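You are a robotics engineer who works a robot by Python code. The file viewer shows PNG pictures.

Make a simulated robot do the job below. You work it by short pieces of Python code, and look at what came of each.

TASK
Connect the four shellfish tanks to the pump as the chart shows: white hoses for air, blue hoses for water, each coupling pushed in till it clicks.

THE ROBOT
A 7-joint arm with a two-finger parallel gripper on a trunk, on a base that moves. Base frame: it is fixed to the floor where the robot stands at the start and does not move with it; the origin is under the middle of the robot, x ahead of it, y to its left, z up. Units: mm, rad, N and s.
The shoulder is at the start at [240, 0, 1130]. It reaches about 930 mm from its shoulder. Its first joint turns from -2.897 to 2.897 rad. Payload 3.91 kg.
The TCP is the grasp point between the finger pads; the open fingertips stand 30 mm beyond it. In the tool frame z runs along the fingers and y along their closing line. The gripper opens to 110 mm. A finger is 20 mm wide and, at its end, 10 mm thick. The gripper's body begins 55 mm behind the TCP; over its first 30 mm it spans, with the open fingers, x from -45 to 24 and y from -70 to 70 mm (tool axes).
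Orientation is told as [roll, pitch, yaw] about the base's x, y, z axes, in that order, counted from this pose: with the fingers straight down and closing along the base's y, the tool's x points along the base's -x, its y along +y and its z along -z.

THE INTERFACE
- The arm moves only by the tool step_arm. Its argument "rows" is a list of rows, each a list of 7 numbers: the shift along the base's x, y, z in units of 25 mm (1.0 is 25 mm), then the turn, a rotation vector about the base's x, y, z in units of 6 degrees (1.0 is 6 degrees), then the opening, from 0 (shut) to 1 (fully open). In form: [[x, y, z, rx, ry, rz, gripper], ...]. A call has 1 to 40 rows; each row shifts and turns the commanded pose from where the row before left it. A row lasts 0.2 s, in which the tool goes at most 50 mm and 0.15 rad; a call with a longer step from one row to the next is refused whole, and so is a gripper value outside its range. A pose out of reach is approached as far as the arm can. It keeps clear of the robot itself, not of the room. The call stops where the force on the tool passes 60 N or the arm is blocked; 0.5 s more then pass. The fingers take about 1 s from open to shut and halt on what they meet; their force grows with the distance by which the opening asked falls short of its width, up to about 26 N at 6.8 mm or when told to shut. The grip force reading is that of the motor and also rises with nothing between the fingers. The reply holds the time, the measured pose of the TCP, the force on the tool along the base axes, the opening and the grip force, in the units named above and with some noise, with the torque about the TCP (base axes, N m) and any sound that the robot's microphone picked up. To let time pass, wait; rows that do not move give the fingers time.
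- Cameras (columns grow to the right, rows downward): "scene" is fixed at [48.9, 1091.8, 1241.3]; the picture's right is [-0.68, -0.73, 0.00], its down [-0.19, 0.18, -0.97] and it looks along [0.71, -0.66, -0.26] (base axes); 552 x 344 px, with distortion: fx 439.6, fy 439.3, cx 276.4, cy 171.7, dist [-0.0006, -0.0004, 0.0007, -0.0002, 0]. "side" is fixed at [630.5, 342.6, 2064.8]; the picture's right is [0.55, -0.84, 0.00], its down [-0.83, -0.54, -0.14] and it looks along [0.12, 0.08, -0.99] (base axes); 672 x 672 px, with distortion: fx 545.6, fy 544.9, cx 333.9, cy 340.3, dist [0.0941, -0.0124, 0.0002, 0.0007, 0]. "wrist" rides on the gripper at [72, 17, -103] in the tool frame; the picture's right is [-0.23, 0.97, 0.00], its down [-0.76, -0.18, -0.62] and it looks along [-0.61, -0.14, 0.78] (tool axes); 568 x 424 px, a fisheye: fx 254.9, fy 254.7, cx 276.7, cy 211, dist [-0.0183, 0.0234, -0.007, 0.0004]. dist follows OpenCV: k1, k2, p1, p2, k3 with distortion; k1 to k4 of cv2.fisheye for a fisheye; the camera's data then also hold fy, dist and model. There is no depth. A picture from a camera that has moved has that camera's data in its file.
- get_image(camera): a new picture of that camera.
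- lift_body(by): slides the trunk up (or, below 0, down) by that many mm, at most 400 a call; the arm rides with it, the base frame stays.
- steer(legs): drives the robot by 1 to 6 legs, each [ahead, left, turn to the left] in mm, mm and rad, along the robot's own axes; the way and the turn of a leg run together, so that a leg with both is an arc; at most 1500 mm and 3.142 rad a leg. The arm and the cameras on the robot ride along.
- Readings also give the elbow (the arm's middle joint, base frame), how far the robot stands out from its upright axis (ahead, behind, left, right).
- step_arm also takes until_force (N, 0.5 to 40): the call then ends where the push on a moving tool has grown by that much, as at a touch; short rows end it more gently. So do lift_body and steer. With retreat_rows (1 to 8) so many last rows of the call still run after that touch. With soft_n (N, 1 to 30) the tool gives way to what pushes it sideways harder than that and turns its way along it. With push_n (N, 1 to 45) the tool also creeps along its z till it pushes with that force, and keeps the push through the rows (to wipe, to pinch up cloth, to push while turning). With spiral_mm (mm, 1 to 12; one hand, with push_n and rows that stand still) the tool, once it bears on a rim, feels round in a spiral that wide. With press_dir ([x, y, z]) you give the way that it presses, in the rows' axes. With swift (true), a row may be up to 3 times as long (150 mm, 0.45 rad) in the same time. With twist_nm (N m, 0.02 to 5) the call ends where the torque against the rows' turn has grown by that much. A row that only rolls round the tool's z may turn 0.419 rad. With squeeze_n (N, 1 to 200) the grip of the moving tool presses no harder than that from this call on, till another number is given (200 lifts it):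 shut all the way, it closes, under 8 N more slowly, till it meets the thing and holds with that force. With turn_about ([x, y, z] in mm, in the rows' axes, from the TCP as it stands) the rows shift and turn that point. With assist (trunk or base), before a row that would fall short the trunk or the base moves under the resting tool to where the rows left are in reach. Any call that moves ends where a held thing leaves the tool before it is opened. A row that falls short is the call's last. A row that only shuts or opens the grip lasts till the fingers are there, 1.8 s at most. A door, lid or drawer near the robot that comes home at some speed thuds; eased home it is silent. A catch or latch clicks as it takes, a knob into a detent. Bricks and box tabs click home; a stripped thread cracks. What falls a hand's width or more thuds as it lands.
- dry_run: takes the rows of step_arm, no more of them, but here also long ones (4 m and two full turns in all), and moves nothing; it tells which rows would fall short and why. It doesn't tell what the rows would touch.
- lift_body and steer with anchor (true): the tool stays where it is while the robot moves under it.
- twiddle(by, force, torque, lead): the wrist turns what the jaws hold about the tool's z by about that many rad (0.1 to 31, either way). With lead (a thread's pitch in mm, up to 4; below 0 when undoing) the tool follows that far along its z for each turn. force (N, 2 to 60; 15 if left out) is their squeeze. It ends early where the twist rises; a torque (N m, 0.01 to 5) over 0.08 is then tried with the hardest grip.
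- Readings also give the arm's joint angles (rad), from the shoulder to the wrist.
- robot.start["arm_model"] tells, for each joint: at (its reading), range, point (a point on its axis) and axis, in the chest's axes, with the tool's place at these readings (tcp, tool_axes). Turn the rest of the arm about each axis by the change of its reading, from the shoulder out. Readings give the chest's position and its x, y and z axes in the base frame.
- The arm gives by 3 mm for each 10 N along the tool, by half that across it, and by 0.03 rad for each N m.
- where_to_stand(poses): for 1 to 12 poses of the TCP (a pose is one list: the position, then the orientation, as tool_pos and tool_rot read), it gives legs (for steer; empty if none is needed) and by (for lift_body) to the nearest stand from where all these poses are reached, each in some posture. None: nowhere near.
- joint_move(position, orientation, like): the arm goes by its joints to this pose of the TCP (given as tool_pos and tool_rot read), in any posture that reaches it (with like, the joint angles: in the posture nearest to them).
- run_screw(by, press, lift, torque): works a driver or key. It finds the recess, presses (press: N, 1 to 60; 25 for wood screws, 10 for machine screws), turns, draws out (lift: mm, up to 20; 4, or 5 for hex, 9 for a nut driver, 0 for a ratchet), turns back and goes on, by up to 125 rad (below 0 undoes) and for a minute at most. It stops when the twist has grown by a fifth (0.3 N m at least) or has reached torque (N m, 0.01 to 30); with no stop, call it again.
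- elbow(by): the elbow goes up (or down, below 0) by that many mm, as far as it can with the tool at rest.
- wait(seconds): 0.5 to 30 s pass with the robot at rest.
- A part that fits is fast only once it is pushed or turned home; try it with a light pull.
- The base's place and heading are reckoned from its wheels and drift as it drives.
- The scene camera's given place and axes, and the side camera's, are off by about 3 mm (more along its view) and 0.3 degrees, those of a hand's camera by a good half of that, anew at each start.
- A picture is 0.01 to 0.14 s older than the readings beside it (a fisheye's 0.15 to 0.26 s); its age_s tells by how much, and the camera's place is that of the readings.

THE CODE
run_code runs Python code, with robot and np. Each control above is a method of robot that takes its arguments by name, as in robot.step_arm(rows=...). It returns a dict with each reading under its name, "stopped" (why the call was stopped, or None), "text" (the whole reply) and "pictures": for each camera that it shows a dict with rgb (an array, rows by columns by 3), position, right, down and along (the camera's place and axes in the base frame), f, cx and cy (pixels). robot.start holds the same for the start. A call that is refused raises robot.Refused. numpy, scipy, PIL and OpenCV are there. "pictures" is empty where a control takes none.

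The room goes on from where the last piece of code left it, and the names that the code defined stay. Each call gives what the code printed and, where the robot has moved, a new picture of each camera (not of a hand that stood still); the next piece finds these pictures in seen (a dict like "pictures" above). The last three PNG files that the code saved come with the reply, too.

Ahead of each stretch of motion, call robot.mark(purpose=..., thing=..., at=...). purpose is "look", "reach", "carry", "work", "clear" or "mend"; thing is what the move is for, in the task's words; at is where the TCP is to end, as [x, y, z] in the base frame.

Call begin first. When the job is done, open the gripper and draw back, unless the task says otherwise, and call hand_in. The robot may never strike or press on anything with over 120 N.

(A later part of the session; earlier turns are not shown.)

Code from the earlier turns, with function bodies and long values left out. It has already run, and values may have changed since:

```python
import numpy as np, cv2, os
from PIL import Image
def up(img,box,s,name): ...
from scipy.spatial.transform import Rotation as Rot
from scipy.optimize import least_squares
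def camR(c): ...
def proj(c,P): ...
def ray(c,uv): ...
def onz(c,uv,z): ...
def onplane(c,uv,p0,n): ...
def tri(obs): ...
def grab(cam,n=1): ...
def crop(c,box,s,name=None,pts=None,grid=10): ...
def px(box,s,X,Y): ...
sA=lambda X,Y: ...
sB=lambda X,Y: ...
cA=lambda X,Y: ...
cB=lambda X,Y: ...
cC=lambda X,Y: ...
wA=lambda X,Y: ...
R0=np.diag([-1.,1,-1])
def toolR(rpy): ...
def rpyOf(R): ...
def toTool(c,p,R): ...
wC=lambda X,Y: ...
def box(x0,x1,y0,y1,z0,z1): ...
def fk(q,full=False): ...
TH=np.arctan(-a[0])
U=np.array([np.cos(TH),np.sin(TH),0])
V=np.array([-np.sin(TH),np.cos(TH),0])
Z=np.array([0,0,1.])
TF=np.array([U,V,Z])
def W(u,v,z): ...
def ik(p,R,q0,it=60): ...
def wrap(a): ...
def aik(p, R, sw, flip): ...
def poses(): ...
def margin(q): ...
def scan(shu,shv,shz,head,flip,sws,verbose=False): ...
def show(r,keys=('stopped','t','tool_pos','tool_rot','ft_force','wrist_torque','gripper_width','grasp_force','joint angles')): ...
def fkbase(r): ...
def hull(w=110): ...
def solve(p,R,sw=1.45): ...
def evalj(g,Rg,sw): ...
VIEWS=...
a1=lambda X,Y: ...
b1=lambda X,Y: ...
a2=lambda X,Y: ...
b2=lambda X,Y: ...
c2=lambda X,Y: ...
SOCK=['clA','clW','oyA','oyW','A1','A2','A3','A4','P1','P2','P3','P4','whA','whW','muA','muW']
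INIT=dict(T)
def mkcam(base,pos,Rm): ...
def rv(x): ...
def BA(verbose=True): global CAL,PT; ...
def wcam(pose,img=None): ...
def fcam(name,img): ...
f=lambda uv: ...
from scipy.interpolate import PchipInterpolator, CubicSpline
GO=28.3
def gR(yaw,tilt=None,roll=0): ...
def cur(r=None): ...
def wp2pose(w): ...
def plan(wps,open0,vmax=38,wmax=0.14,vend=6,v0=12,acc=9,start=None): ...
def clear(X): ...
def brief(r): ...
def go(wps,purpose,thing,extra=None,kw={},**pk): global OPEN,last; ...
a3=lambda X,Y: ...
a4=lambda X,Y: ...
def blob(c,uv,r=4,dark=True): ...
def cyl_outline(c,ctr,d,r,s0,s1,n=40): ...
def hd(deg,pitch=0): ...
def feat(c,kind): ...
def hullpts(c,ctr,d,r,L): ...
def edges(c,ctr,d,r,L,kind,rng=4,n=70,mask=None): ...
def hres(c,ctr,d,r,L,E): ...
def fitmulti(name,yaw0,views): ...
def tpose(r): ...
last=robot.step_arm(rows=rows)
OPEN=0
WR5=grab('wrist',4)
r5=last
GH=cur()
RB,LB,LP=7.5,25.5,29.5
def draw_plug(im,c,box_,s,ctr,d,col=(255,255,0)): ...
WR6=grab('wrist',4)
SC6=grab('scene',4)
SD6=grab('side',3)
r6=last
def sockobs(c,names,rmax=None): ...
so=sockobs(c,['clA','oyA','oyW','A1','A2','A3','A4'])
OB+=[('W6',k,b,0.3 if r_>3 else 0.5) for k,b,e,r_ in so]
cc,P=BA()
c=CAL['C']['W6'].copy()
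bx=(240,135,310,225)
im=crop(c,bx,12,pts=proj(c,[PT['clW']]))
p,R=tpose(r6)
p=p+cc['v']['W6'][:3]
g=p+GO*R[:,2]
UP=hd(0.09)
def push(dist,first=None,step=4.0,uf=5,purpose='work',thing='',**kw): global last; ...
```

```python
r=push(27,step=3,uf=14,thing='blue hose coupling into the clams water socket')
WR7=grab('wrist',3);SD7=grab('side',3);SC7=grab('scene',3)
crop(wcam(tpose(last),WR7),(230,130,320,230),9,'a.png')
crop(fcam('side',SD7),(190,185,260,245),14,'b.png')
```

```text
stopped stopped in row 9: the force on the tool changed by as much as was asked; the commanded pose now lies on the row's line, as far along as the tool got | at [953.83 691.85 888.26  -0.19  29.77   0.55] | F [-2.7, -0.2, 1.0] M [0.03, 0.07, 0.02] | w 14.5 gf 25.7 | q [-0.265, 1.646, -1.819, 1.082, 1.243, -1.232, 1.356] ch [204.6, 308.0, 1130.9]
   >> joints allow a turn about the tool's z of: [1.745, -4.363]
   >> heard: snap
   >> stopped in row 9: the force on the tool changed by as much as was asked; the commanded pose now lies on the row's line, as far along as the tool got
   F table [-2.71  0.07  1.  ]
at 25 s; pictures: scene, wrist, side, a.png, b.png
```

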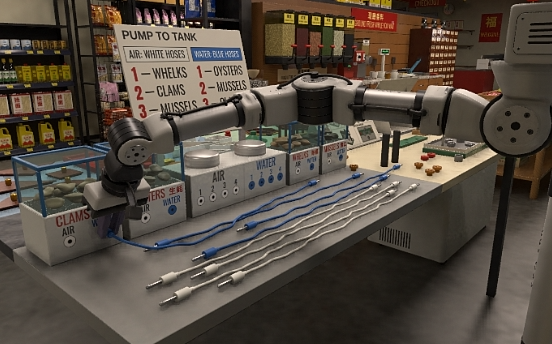

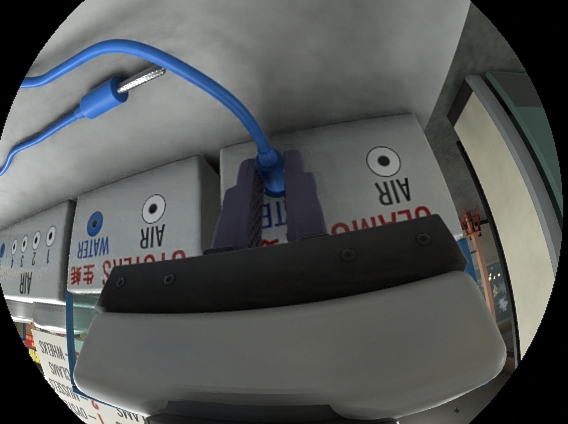

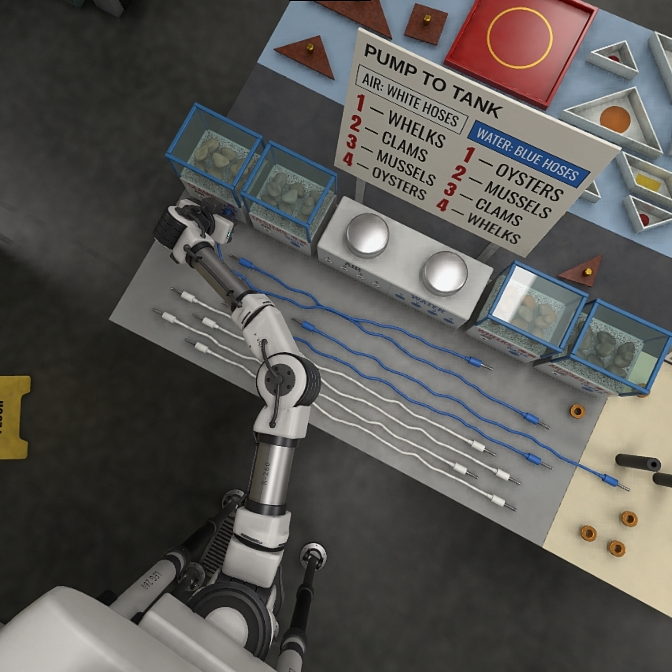

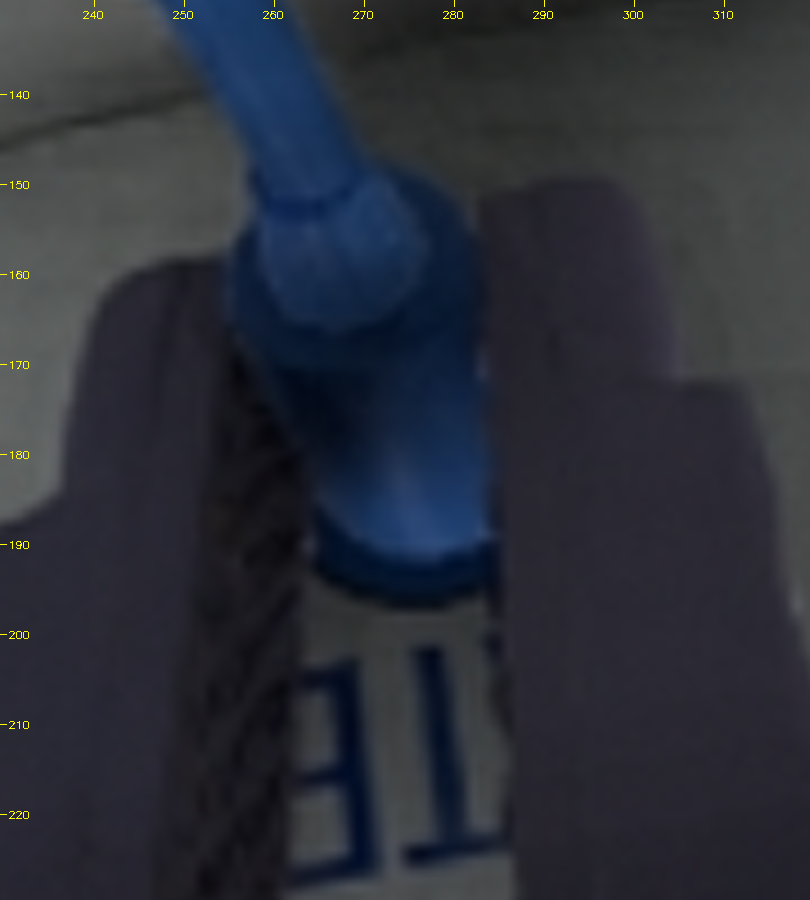

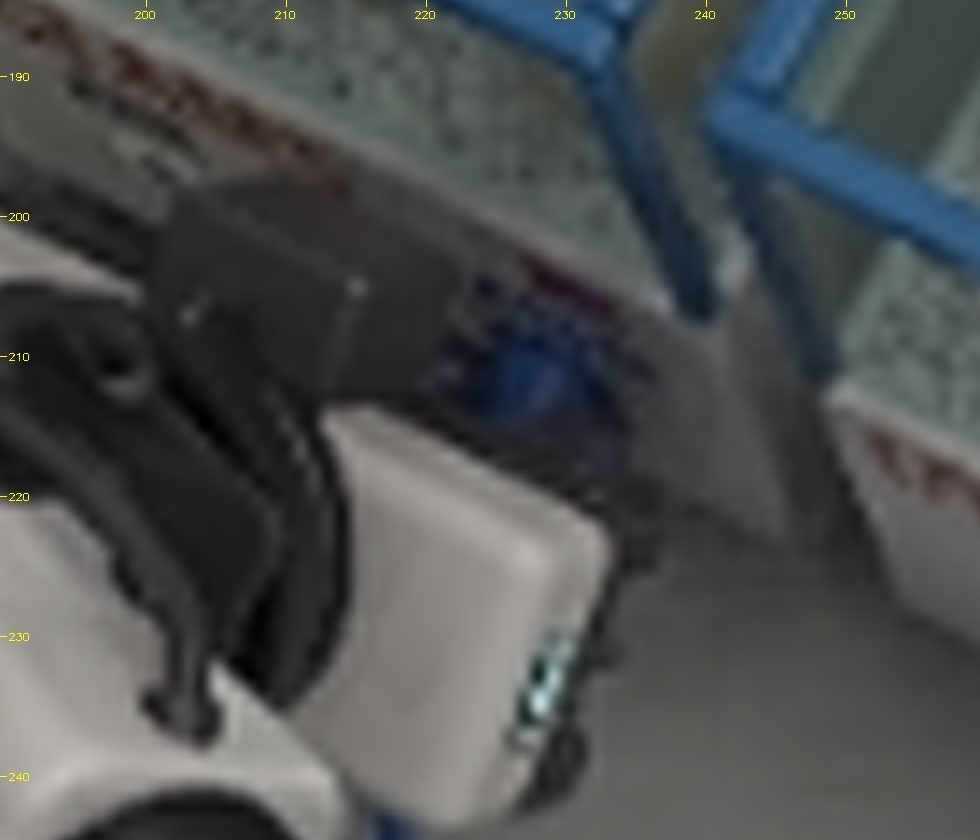

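```python
def pull(d=2.2,thing=''):
    global last
    rows=[[*map(float,-UP*d/2/25),0,0,0,0]]*2+[[0,0,0,0,0,0,0]]*3
    robot.mark(purpose='work',thing=thing,at=[float(a) for a in tpose(last)[0]-UP*d])
    last=robot.step_arm(rows=rows);brief(last)
pull(2.2,'blue hose coupling in the clams water socket')
SD8=grab('side',4)
crop(fcam('side',SD8),(420,320,540,420),9,'a.png')
```

```text
stopped None | at [954.04 691.52 887.74  -0.1   30.05   0.55] | F [1.2, 2.5, -0.4] M [0.04, -0.04, 0.12] | w 14.5 gf 26.4 | q [-0.262, 1.646, -1.82, 1.089, 1.236, -1.23, 1.361] ch [204.8, 308.1, 1130.9]
   >> mean force: [1.31, 3.01, -0.41]
   >> joints allow a turn about the tool's z of: [1.745, -4.363]
at 26 s; pictures: scene, wrist, side, a.png
```

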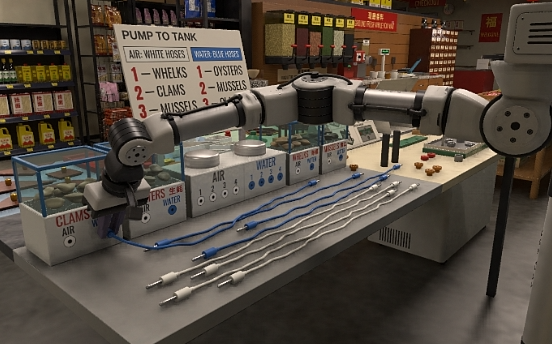

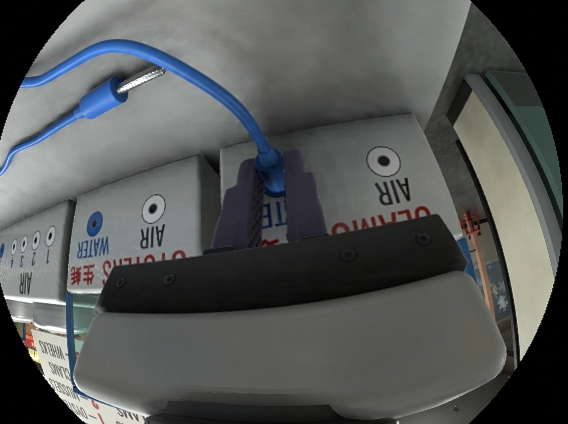

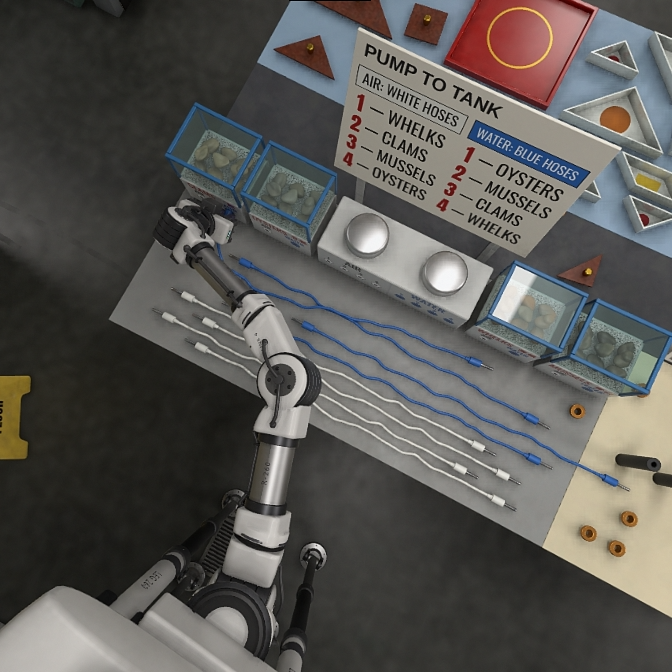

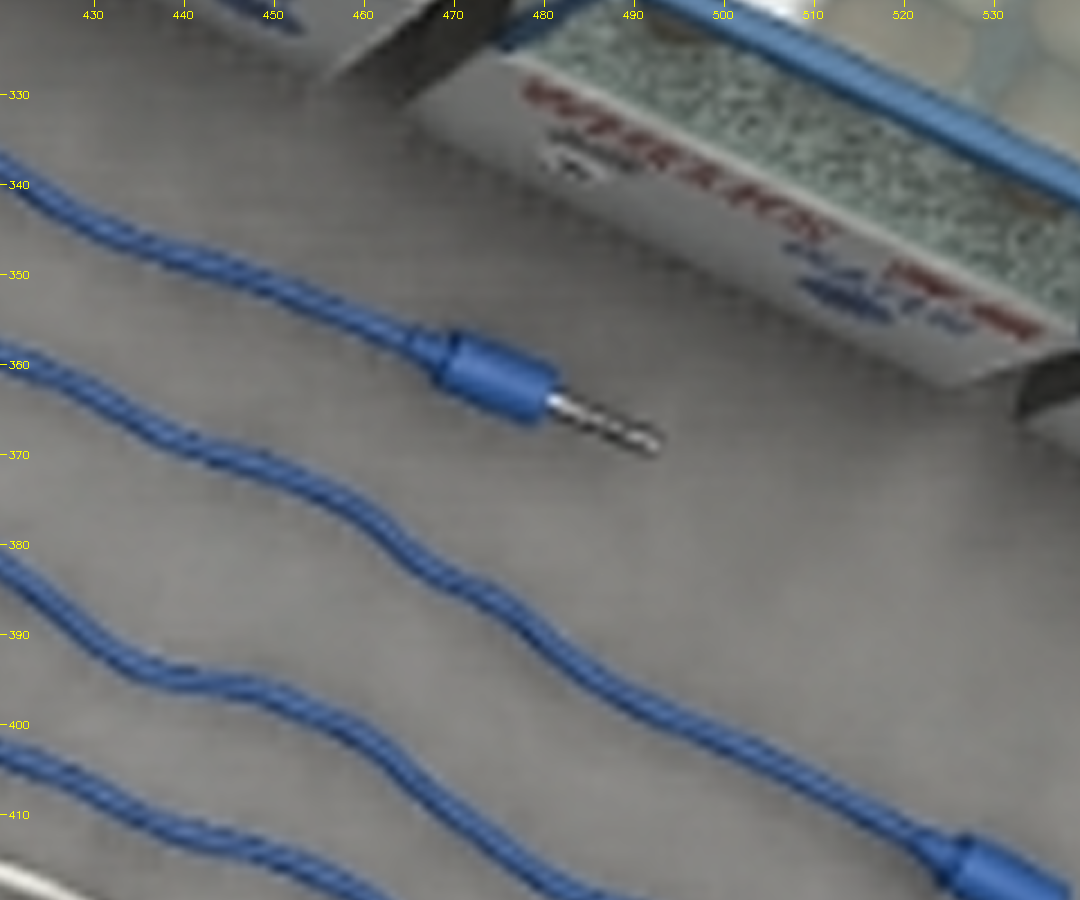

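```python
ZC=859.4;ZT=ZC-7.5
sd=CAL['C']['side']
def sidept(uv,z=None): return TF@onz(sd,uv,ZC if z is None else z)
q=lambda X,Y:px((420,320),9,X,Y)
a,b=sidept(q(497,378)),sidept(q(660,446));print(a,b,np.degrees(np.arctan2(*(b-a)[[1,0]])))
for XY in [(240,457),(350,505),(420,570),(500,610),(600,690),(700,735)]: print(sidept(q(*XY),ZT+3))
def topview(c,name,u=(620,990),v=(-330,830),s=1.3,z=None,pts=None):
    z=ZT+4 if z is None else z
    vv,uu=np.meshgrid(np.arange(v[1],v[0],-1/s),np.arange(u[1],u[0],-1/s))
    P=uu.reshape(-1,1)*U+vv.reshape(-1,1)*V+z*Z;m=proj(c,P).reshape(*uu.shape,2).astype(np.float32)
    im=cv2.remap(c['rgb'],m[...,0],m[...,1],cv2.INTER_CUBIC)
    g=50 if s<3 else 10 if s>5 else 20
    for x in range(int(np.ceil(v[0]/g))*g,int(v[1]),g):
        X=int((v[1]-x)*s);cv2.line(im,(X,0),(X,6),(255,255,0),1);cv2.putText(im,str(x),(X-12,18),0,0.35,(255,255,0),1)
    for y in range(int(np.ceil(u[0]/g))*g,int(u[1]),g):
        Y=int((u[1]-y)*s);cv2.line(im,(0,Y),(6,Y),(255,255,0),1);cv2.putText(im,str(y),(8,Y+4),0,0.35,(255,255,0),1)
    if pts is not None:
        for pu,pv in pts: cv2.drawMarker(im,(int(round((v[1]-pv)*s)),int(round((u[1]-pu)*s))),(255,0,255),cv2.MARKER_CROSS,9,1)
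    Image.fromarray(im).save(name);return im
topview(fcam('side',SD8),'a.png');
def hull(w=110):
    h=w/2
    return np.vstack([box(-9.5,9.5,-h-8,h+8,28.5,28.5),box(-12,12,-h-15,h+15,-55,3),box(-24,24,-59,59,-53,-105),box(-46,-24,-20,20,-58,-108),box(62,105,0,35,-95,-135),box(-40,40,-40,40,-110,-240)])
def clear(X):
    du=[];dz=[]
    for x in X:
        p,R=wp2pose(x);H=(hull(max(x[6],15))@R.T+p)@TF.T;low=H[H[:,2]<1055]
        du.append(966-low[:,0].max() if len(low) else 999);dz.append(H[:,2].min()-ZT)
    return round(float(min(du)),1),round(float(min(dz)),1)
for uu,yw,ro,w in [(900,-85,0,52),(904,-85,0,44),(908,-85,-5,36),(908,-85,5,36),(906,-78,0,42)]: print(uu,yw,ro,w,clear([[uu,a[1],857.5,yw,30,ro,w]]))
```

```text
[917.4   54.36 859.4 ] [920.42  12.47 859.4 ] -85.87861737863962
[871.87 100.61 854.9 ]
[873.58  71.82 854.9 ]
[867.03  49.99 854.9 ]
[867.14  28.74 854.9 ]
[860.68  -0.72 854.9 ]
[861.93 -26.43 854.9 ]
900 -85 0 52 (9.0, 0.7)
904 -85 0 44 (5.0, 0.7)
908 -85 -5 36 (-8.4, -1.3)
908 -85 5 36 (8.4, -1.3)
906 -78 0 42 (6.4, 0.7)
at 26 s; pictures: a.png
```

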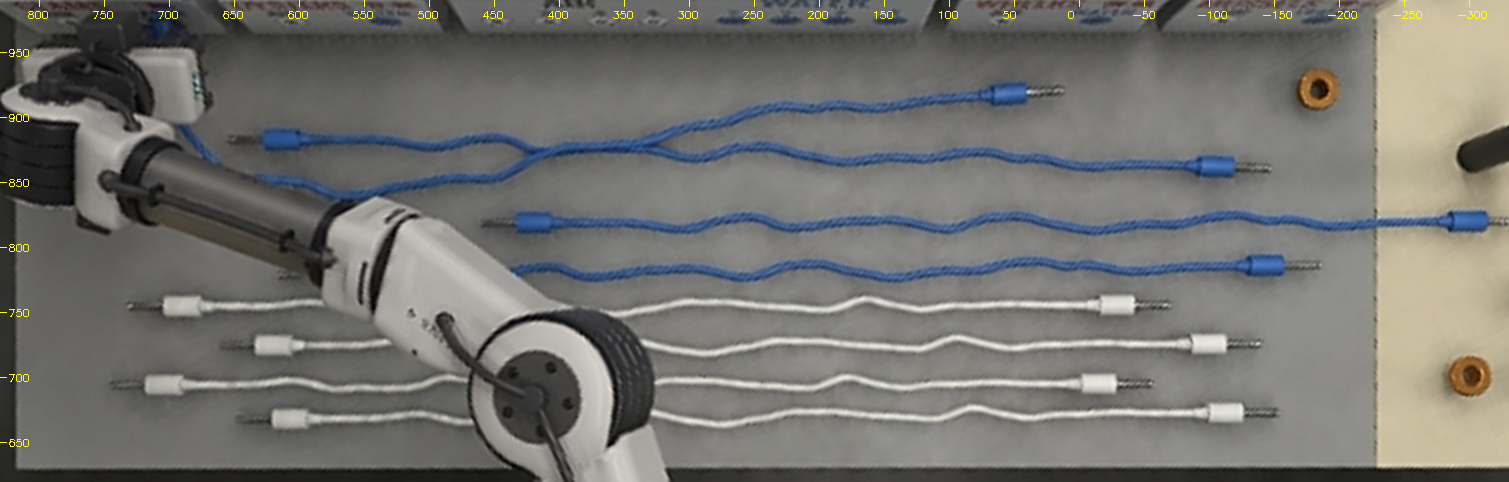

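```python
def tpose(r):
    p,R=fkbase(r);p2=np.array(r['tool_pos'])+np.array([0,0,0.6]);R2=toolR(r['tool_rot'])
    return 0.6*p+0.4*p2,rv(0.5*Rot.from_matrix(R2@R.T).as_rotvec())@R
def pose2wp(p,R):
    g=p+GO*R[:,2];e=Rot.from_matrix(R@R0.T).as_euler('ZXY')
    return np.r_[TF@g,np.degrees(wrap(e[0]-TH)),np.degrees(-e[2]),np.degrees(e[1])]
def cur(r=None): return pose2wp(*tpose(r or last))
def wp2pose(w):
    R=gR(TH+np.radians(w[3]),np.radians(w[4]),np.radians(w[5]));return W(*w[:3])-GO*R[:,2],R
def plan(wps,open0,vmax=40,wmax=0.14,vend=6,v0=12,acc=9,start=None):
    """wps: [u,v,z,yaw,tilt,opening,(roll)]"""
    s0=cur() if start is None else start
    K=np.array([np.r_[s0,open0]]+[np.r_[w[:5],(w[6] if len(w)>6 else 0),w[5]] for w in wps],float)
    d=np.maximum(np.linalg.norm(np.diff(K[:,:3],axis=0),axis=1),np.abs(np.diff(K[:,3]))*2.5)+1e-3
    t=np.r_[0,np.cumsum(d**0.75)];F=PchipInterpolator(t,K) 
    tt=np.linspace(0,t[-1],600);X=F(tt);Ps=[wp2pose(x) for x in X]
    P=np.array([p for p,R in Ps]);Rs=Rot.from_matrix(np.array([R for p,R in Ps]))
    ds=np.maximum(np.maximum(np.linalg.norm(np.diff(P,axis=0),axis=1),np.linalg.norm(np.diff(X[:,:3],axis=0),axis=1)),(Rs[1:]*Rs[:-1].inv()).magnitude()*vmax/wmax)+1e-9
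    S=np.r_[0,np.cumsum(ds)];sm=(S[1:]+S[:-1])/2
    v=np.minimum(vmax,np.minimum(np.sqrt((v0/2)**2+2*acc*sm),np.sqrt((vend/2)**2+2*acc*0.7*(S[-1]-sm))))
    Tm=np.r_[0,np.cumsum(ds/v)];n=max(1,int(np.ceil(Tm[-1])))
    X=F(np.interp(np.linspace(0,Tm[-1],n+1),Tm,tt));Ps=[wp2pose(x) for x in X];rows=[]
    for i in range(n):
        rows.append([*map(float,(Ps[i+1][0]-Ps[i][0])/25),*map(float,Rot.from_matrix(Ps[i+1][1]@Ps[i][1].T).as_rotvec()/np.radians(6)),float(np.clip(X[i+1,6]/110,0,1))])
    return rows,X
def release(thing,w=25):
    global last,OPEN
    robot.mark(purpose='clear',thing=thing,at=[float(a) for a in tpose(last)[0]])
    last=robot.step_arm(rows=[[0,0,0,0,0,0,w/110]]);OPEN=w;brief(last)
print(clear([[910,53,858.8,-80,30,4,38]]))
release('blue hose coupling in the clams water socket')
s=cur()
wps=[[s[0]-14,s[1],s[2]+30,0,30,25],[900,610,955,-12,30,38],[880,170,945,-70,30,38],[906,56,887,-80,30,38,4]]
rows,X=plan(wps,OPEN);print(len(rows),clear(X),robot.dry_run(rows=rows)['text'])
r=go(wps,'reach','other coupling of the blue clams hose')
WR9=grab('wrist',4);r9=last
c=wcam(tpose(r9),WR9);bx=(170,40,450,260);im=crop(c,bx,5,pts=proj(c,[PT[k] for k in SOCK]))
draw_plug(im,c,bx,5,W(917.4,54.4,ZC),hd(-85.9));Image.fromarray(im).save('a.png')
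```

```text
(7.1, 0.1)
stopped None | at [952.76 691.23 888.9   -0.31  30.11   0.47] | F [-0.3, -0.8, -0.4] M [0.0, 0.03, -0.01] | w 25.4 gf 0.1 | q [-0.262, 1.648, -1.82, 1.093, 1.234, -1.236, 1.372] ch [204.7, 308.0, 1130.9]
   >> mean force: [1.46, 2.14, -0.42]
   >> joints allow a turn about the tool's z of: [1.745, -4.363]
23 (4.8, 28.3) every row is in reach
23 rows, clearance (4.8, 28.3)
stopped None | at [904.26  55.5  886.05 -79.78  29.94   3.54] | F [-0.1, 0.5, -0.2] M [0.02, 0.0, 0.0] | w 37.6 gf 0.1 | q [0.852, 1.782, -1.894, 1.607, 1.276, -1.436, 2.112] ch [203.6, 307.7, 1131.0]
   >> joints allow a turn about the tool's z of: [1.396, -5.061]
at 32 s; pictures: scene, wrist, side, a.png
```

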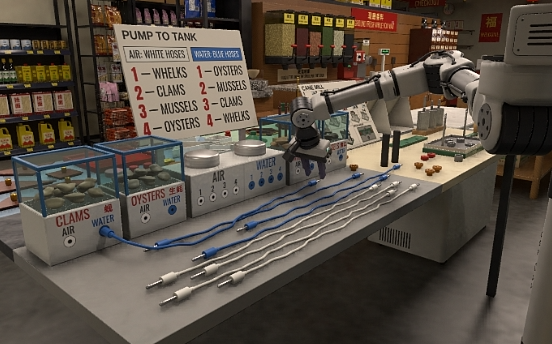

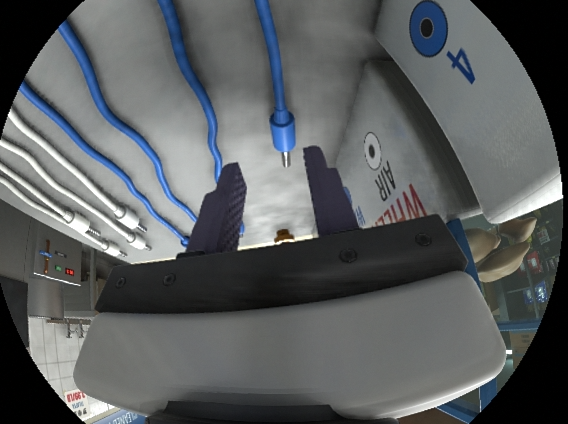

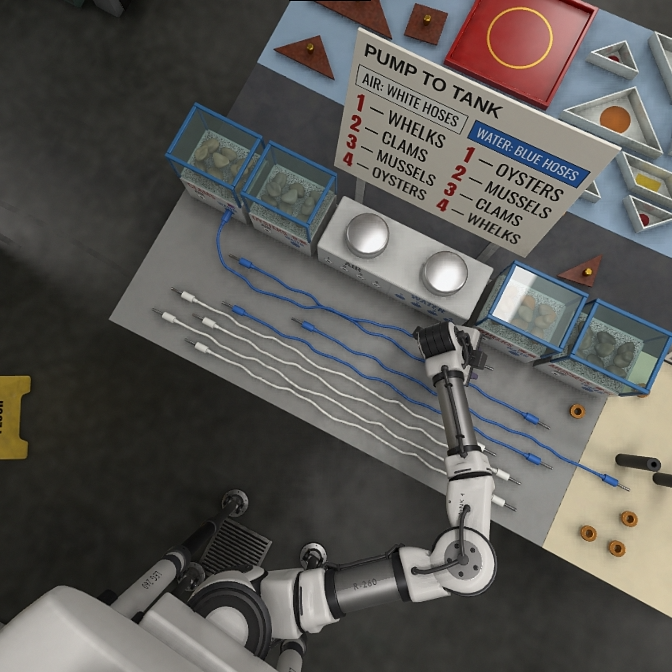

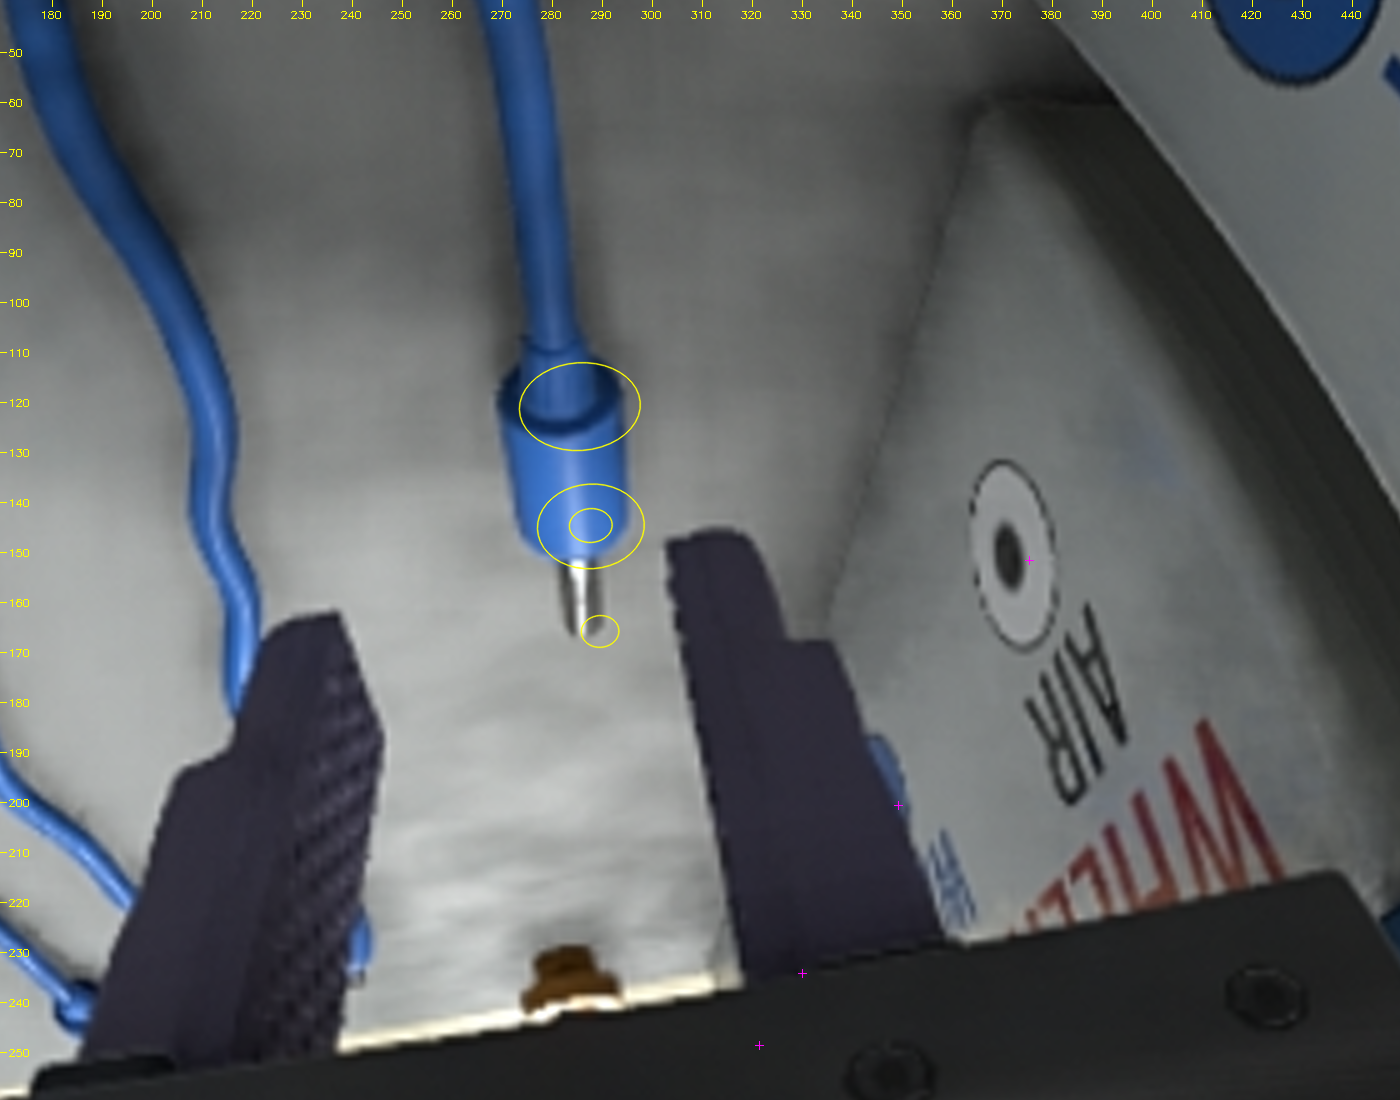

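```python
def fitlying(c,u,v,yaw,kind,z=None,sy=1.5,mask=None):
    z=ZC if z is None else z
    x=np.array([u,v,yaw],float)
    for rng in(7,4,2.5):
        E=edges(c,W(x[0],x[1],z),hd(x[2]),RB,LB,kind,rng=rng,mask=mask)
        s=least_squares(lambda y:np.r_[hres(c,W(y[0],y[1],z),hd(y[2]),RB,LB,E),(y[2]-yaw)/sy*2],x,loss='soft_l1',f_scale=0.4,x_scale=1,diff_step=None);x=s.x
    print('fit',x,'rms',np.sqrt(np.mean(s.fun**2)).round(2),len(E));return x
c=wcam(tpose(r9),WR9)
x=fitlying(c,915,56,-85.9,'B')
VIEWS['W9']=dict(kind='wrist',pose=tpose(r9))
OB+=[('W9','whA',blob(WR9,(371.4,151),6),0.4),('W9','P4',blob(WR9,(427,26),12),0.4),('W9','B5R',tuple(proj(c,W(x[0],x[1],ZC))[0]),0.4),('side','B5R',q(497,378),0.4)]
INIT['B5R']=W(x[0],x[1],ZC);print(OB[-4:])
cc,P=BA()
for k in SOCK+['B5R']: print(k,TF@P[k])
c=wcam(tpose(r9),WR9);x=fitlying(c,x[0],x[1],-85.9,'B');print(cur())
for uv in[(216,115),(212,140),(218,165),(217,178)]: print(TF@onz(c,uv,ZT+3))
```

```text
fit [914.83  56.82 -85.81] rms 0.26 50
[('W9', 'whA', (np.float64(371.30028252224247), np.float64(151.14762561553107)), 0.4), ('W9', 'P4', (np.float64(426.1786135010232), np.float64(27.538959377469002)), 0.4), ('W9', 'B5R', (np.float64(282.8036050747305), np.float64(131.4469155829771)), 0.4), ('side', 'B5R', (474.77777777777777, 361.55555555555554), 0.4)]
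cost 43.52941360451641 366
{'sc': array([-0.12,  6.02, -2.33,  0.59,  2.29, -0.98]), 'sd': array([ 0.4 ,  1.18, -3.29, -1.6 , -0.14, -1.53]), 'mt': array([-0.11,  0.41, -1.71, -1.45, -3.67, -0.19]), 'dr': array([-1.2 , -5.61,  1.02]), 'ln': array([-0.34,  0.57, -5.04, -3.83]), 'v': {'W0': array([-0.01, -0.15,  0.12,  0.17, -0.48,  0.6 ]), 'W1': array([-0.31,  0.31, -0.75,  0.15, -0.05,  0.63]), 'W2': array([ 0.  , -0.17, -0.09, -0.46,  0.13, -0.51]), 'W3': array([-0.21,  0.21,  0.24,  0.1 , -0.03, -0.12]), 'W4': array([ 0.32,  0.23,  0.34,  0.35,  0.08, -0.09]), 'W6': array([-0.3 , -0.56, -0.33,  0.31,  0.19, -0.42]), 'W9': array([ 0.61, -0.08,  0.43, -0.05, -0.12,  0.04])}}
  res scene W2R [-0.98  0.36]
  res wrist tool [-1.39  0.5 ]
  res wrist tool [ 1.01 -0.5 ]
  res wrist tool [ 1.12 -0.18]
sd line [1.3  0.74 0.62 0.65] sd mount [0.38 0.41 0.55 0.98 1.33 1.09]
clA [964.79 761.75 889.93]
clW [964.76 691.46 889.93]
oyA [964.82 597.14 890.  ]
oyW [964.78 527.05 889.97]
A1 [964.73 443.34 889.99]
A2 [964.74 404.24 889.96]
A3 [964.69 365.33 890.02]
A4 [964.7  326.07 889.96]
P1 [964.69 267.2  889.94]
P2 [964.66 228.19 889.94]
P3 [964.64 189.31 889.97]
P4 [964.62 149.41 889.96]
whA [964.52  65.59 889.93]
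whW [964.55  -4.52 889.96]
muA [964.54 -99.25 889.97]
muW [ 964.52 -169.65  889.97]
B5R [915.98  55.73 859.09]
fit [915.22  56.91 -85.86] rms 0.26 50
[904.26  55.5  886.05 -79.78  29.94   3.54]
[875.79  77.52 854.9 ]
[868.27  55.23 854.9 ]
[865.79  24.86 854.9 ]
[860.82   6.55 854.9 ]
at 32 s; pictures: none, as the robot has not moved
```

```python
ZC=859.15;ZT=ZC-7.5;UP=hd(0)
def close(thing,shift=None,w0=None):
    global last,OPEN
    sh=np.zeros(3) if shift is None else shift
    rows=[[*map(float,sh/25),0,0,0,0],[0,0,0,0,0,0,0]]
    robot.mark(purpose='reach',thing=thing,at=[float(a) for a in tpose(last)[0]+sh])
    last=robot.step_arm(rows=rows);OPEN=0;brief(last)
r=go([[908.3,54.8,872,-80,30,38,4],[908.7,54.7,858.0,-80,30,38,4]],'reach','other coupling of the blue clams hose',kw=dict(until_force=3),vmax=10,vend=4)
WR10=grab('wrist',3);c=wcam(tpose(last),WR10);x=fitlying(c,x[0],x[1],-85.9,'B',mask=lambda p:p[0]<290)
crop(c,(200,100,360,230),7,'a.png')
```

```text
4 rows, clearance (8.4, -0.4)
stopped None | at [910.16  55.43 859.95 -79.92  30.14   4.14] | F [0.8, -0.6, -0.3] M [0.0, 0.0, 0.03] | w 37.6 gf 0.0 | q [0.834, 1.733, -1.918, 1.58, 1.227, -1.414, 2.131] ch [203.6, 307.7, 1131.0]
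   >> joints allow a turn about the tool's z of: [1.92, -5.061]
fit [916.5   56.2  -85.67] rms 0.23 25
at 33 s; pictures: scene, wrist, side, a.png
```

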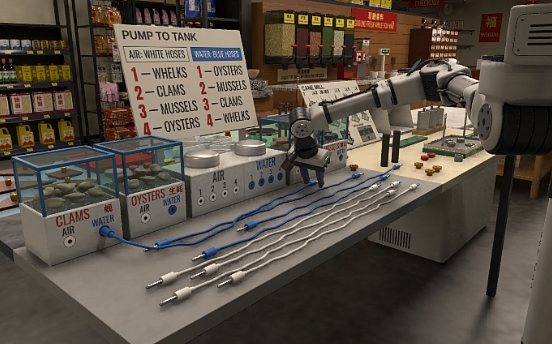

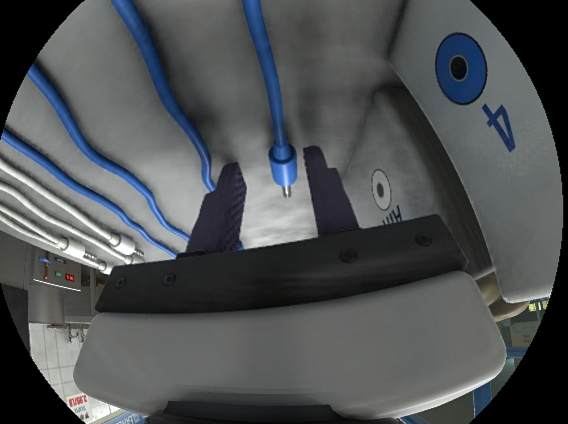

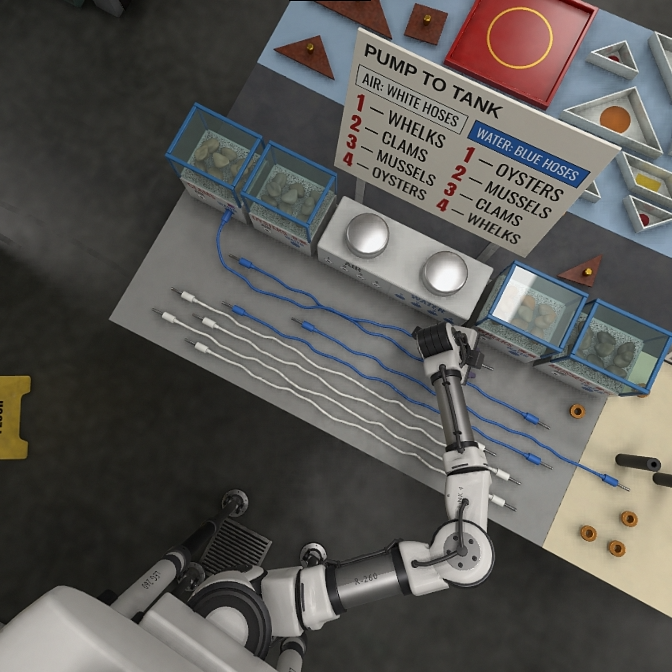

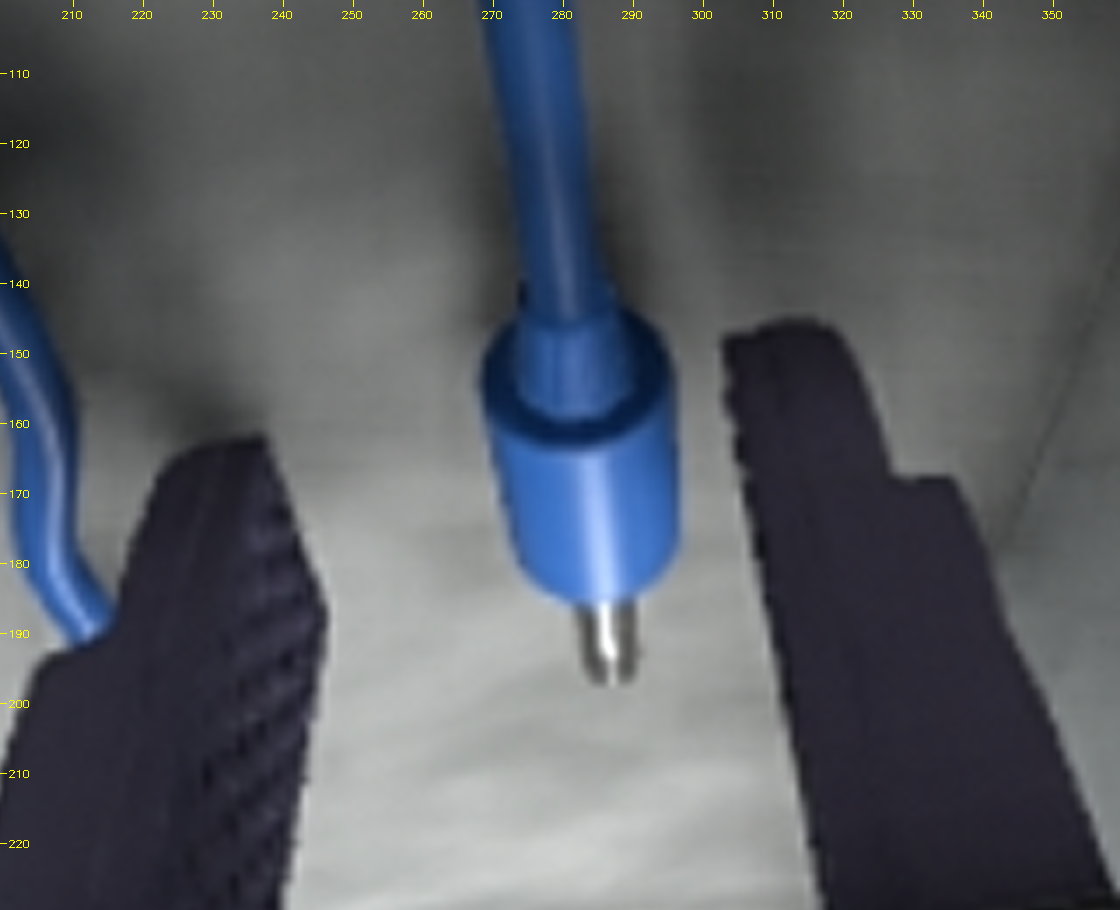

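```python
def close(thing,shift=None):
    global last,OPEN
    sh=np.zeros(3) if shift is None else shift
    rows=([[*map(float,sh/25),0,0,0,max(OPEN-6,20)/110]] if shift is not None else [])+[[0,0,0,0,0,0,0],[0,0,0,0,0,0,0]]
    robot.mark(purpose='reach',thing=thing,at=[float(a) for a in tpose(last)[0]+sh])
    last=robot.step_arm(rows=rows);OPEN=0;brief(last)
close('other coupling of the blue clams hose',-Z*2.4)
WR11=grab('wrist',4);GH=cur()
c=wcam(tpose(last),WR11);bx=(240,135,310,215);im=crop(c,bx,12)
draw_plug(im,c,bx,12,W(GH[0],GH[1],ZC)-hd(GH[3])*1.5,hd(GH[3]));Image.fromarray(im).save('a.png')
```

```text
stopped None | at [909.43  55.13 857.86 -79.99  30.22   4.15] | F [-0.8, -1.0, 4.2] M [-0.04, 0.04, 0.0] | w 14.7 gf 25.7 | q [0.834, 1.73, -1.92, 1.581, 1.223, -1.415, 2.136] ch [203.2, 307.7, 1131.0]
   >> mean force: [-1.12, -0.17, 3.48]
   >> joints allow a turn about the tool's z of: [1.92, -5.061]
at 34 s; pictures: scene, wrist, side, a.png
```

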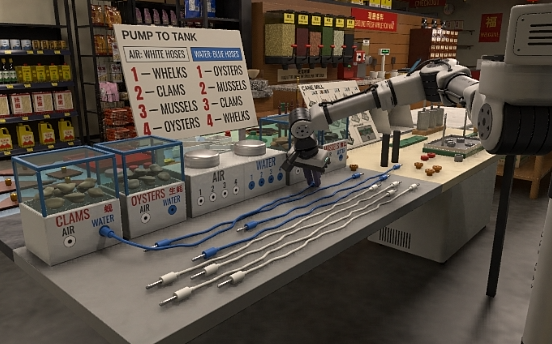

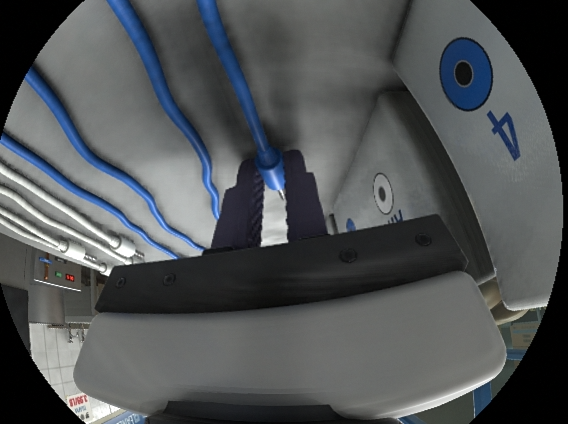

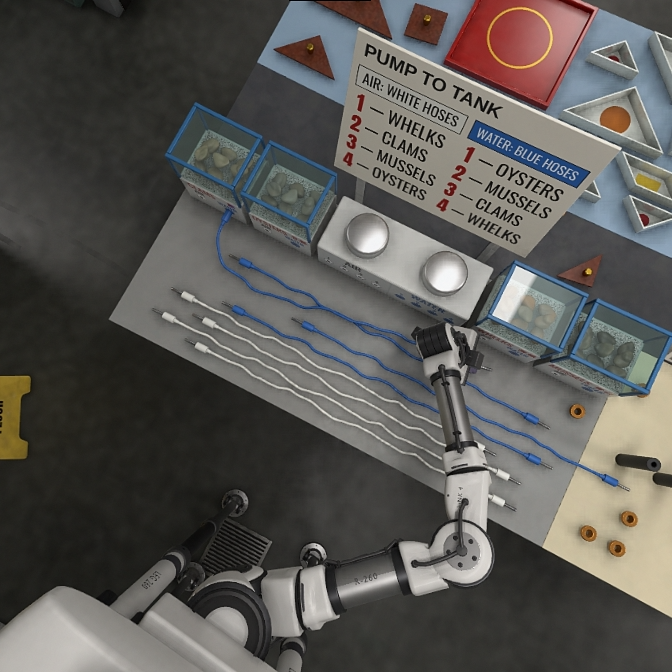

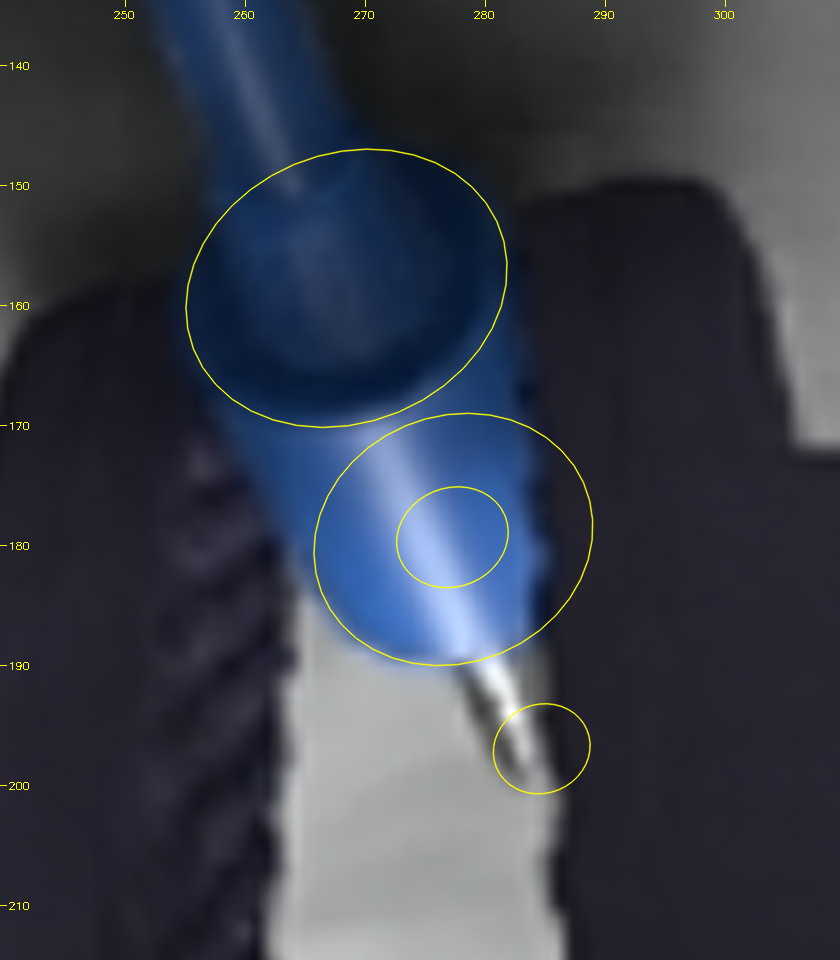

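```python
HOLD=dict(up=ZC-GH[2],back=1.5)
def carry(sock,via,thing):
    v=(TF@PT[sock])[1];z=ZS-HOLD['up']
    return go(via+[[897,v,z+5,0,30,0],[910,v,z,0,30,0]],'carry',thing,vend=4)
ZS=889.96
r=carry('P3',[[900,57,885,-76,30,0,2],[882,110,915,-40,30,0]],'blue clams hose to pump water socket 3')
def align(sock,names,name='a.png'):
    """camera pose relative to the sockets, from the wrist picture; returns offset of the pin's line from the socket"""
    global WRa
    WRa=grab('wrist',4);p,R=tpose(last);c=wcam((p,R),WRa)
    so=[s for s in sockobs(c,names) if np.abs(s[2]).max()<5]
    print([(k,e.round(1).tolist()) for k,b,e,r_ in so])
    def f(x):
        cc=wcam((p+x[:3],rv(x[3:]*1e-3)@R));return np.r_[np.concatenate([(proj(cc,PT[k])[0]-b)/0.4 for k,b,e,r_ in so]) if so else [],x[:3]/0.9,x[3:]/1.5]
    s=least_squares(f,np.zeros(6),loss='soft_l1');p2,R2=p+s.x[:3],rv(s.x[3:]*1e-3)@R
    w=pose2wp(p2,R2);print('pose by sockets',w,'res',s.fun[:-6]*0.4)
    d=hd(w[3],w[4]-30+HOLD.get('pitch',0));ctr=W(*w[:3])+Z*HOLD['up']-d*HOLD['back']+V*HOLD.get('side',-0.2);tip=ctr+d*(LB/2+LP)
    off=TF@(PT[sock]-tip);print('socket minus tip',off)
    c=wcam((p2,R2),WRa);bx=(235,135,320,230);im=crop(c,bx,10)
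    draw_plug(im,c,bx,10,ctr,d)
    for rr in(12,3.6):
        ring=cyl_outline(c,PT[sock],U,rr,0,0)[0];q=((ring-np.array(bx[:2]))*10+4.5);cv2.polylines(im,[np.round(q*16).astype(np.int32)],True,(255,0,255),1,cv2.LINE_AA,4)
    Image.fromarray(im).save(name)
    return off,w,so
off,w,so=align('P3',['A2','A3','A4','P1','P2','P4','whA','whW'])
c=wcam(tpose(last),WRa);crop(c,(100,100,480,270),4,'b.png',pts=proj(c,[PT[k] for k in SOCK]));
```

```text
16 rows, clearance (8.0, 0.1)
stopped None | at [909.75 189.56 887.07   0.    29.71  -0.08] | F [0.3, -0.3, -0.2] M [0.0, -0.04, 0.0] | w 14.7 gf 25.7 | q [0.997, 1.796, -1.85, 1.92, 1.237, -0.899, 0.997] ch [204.3, 308.3, 1132.7]
   >> joints allow a turn about the tool's z of: [4.363, -4.189]
[('A2', [-0.3, 1.3]), ('A3', [-0.2, 1.4]), ('A4', [0.3, 1.5]), ('P1', [0.6, 1.5]), ('P2', [1.1, 1.5]), ('whA', [2.5, 1.1]), ('whW', [2.1, 0.9])]
pose by sockets [907.46 188.68 886.62  -0.04  29.7   -0.08] res [-0.04  0.03  0.05  0.01 -0.18  0.    0.08 -0.02  0.13 -0.06 -0.3  -0.01 -0.08 -0.03]
socket minus tip [16.43  0.87  2.28]
at 38 s; pictures: scene, wrist, side, a.png, b.png
```

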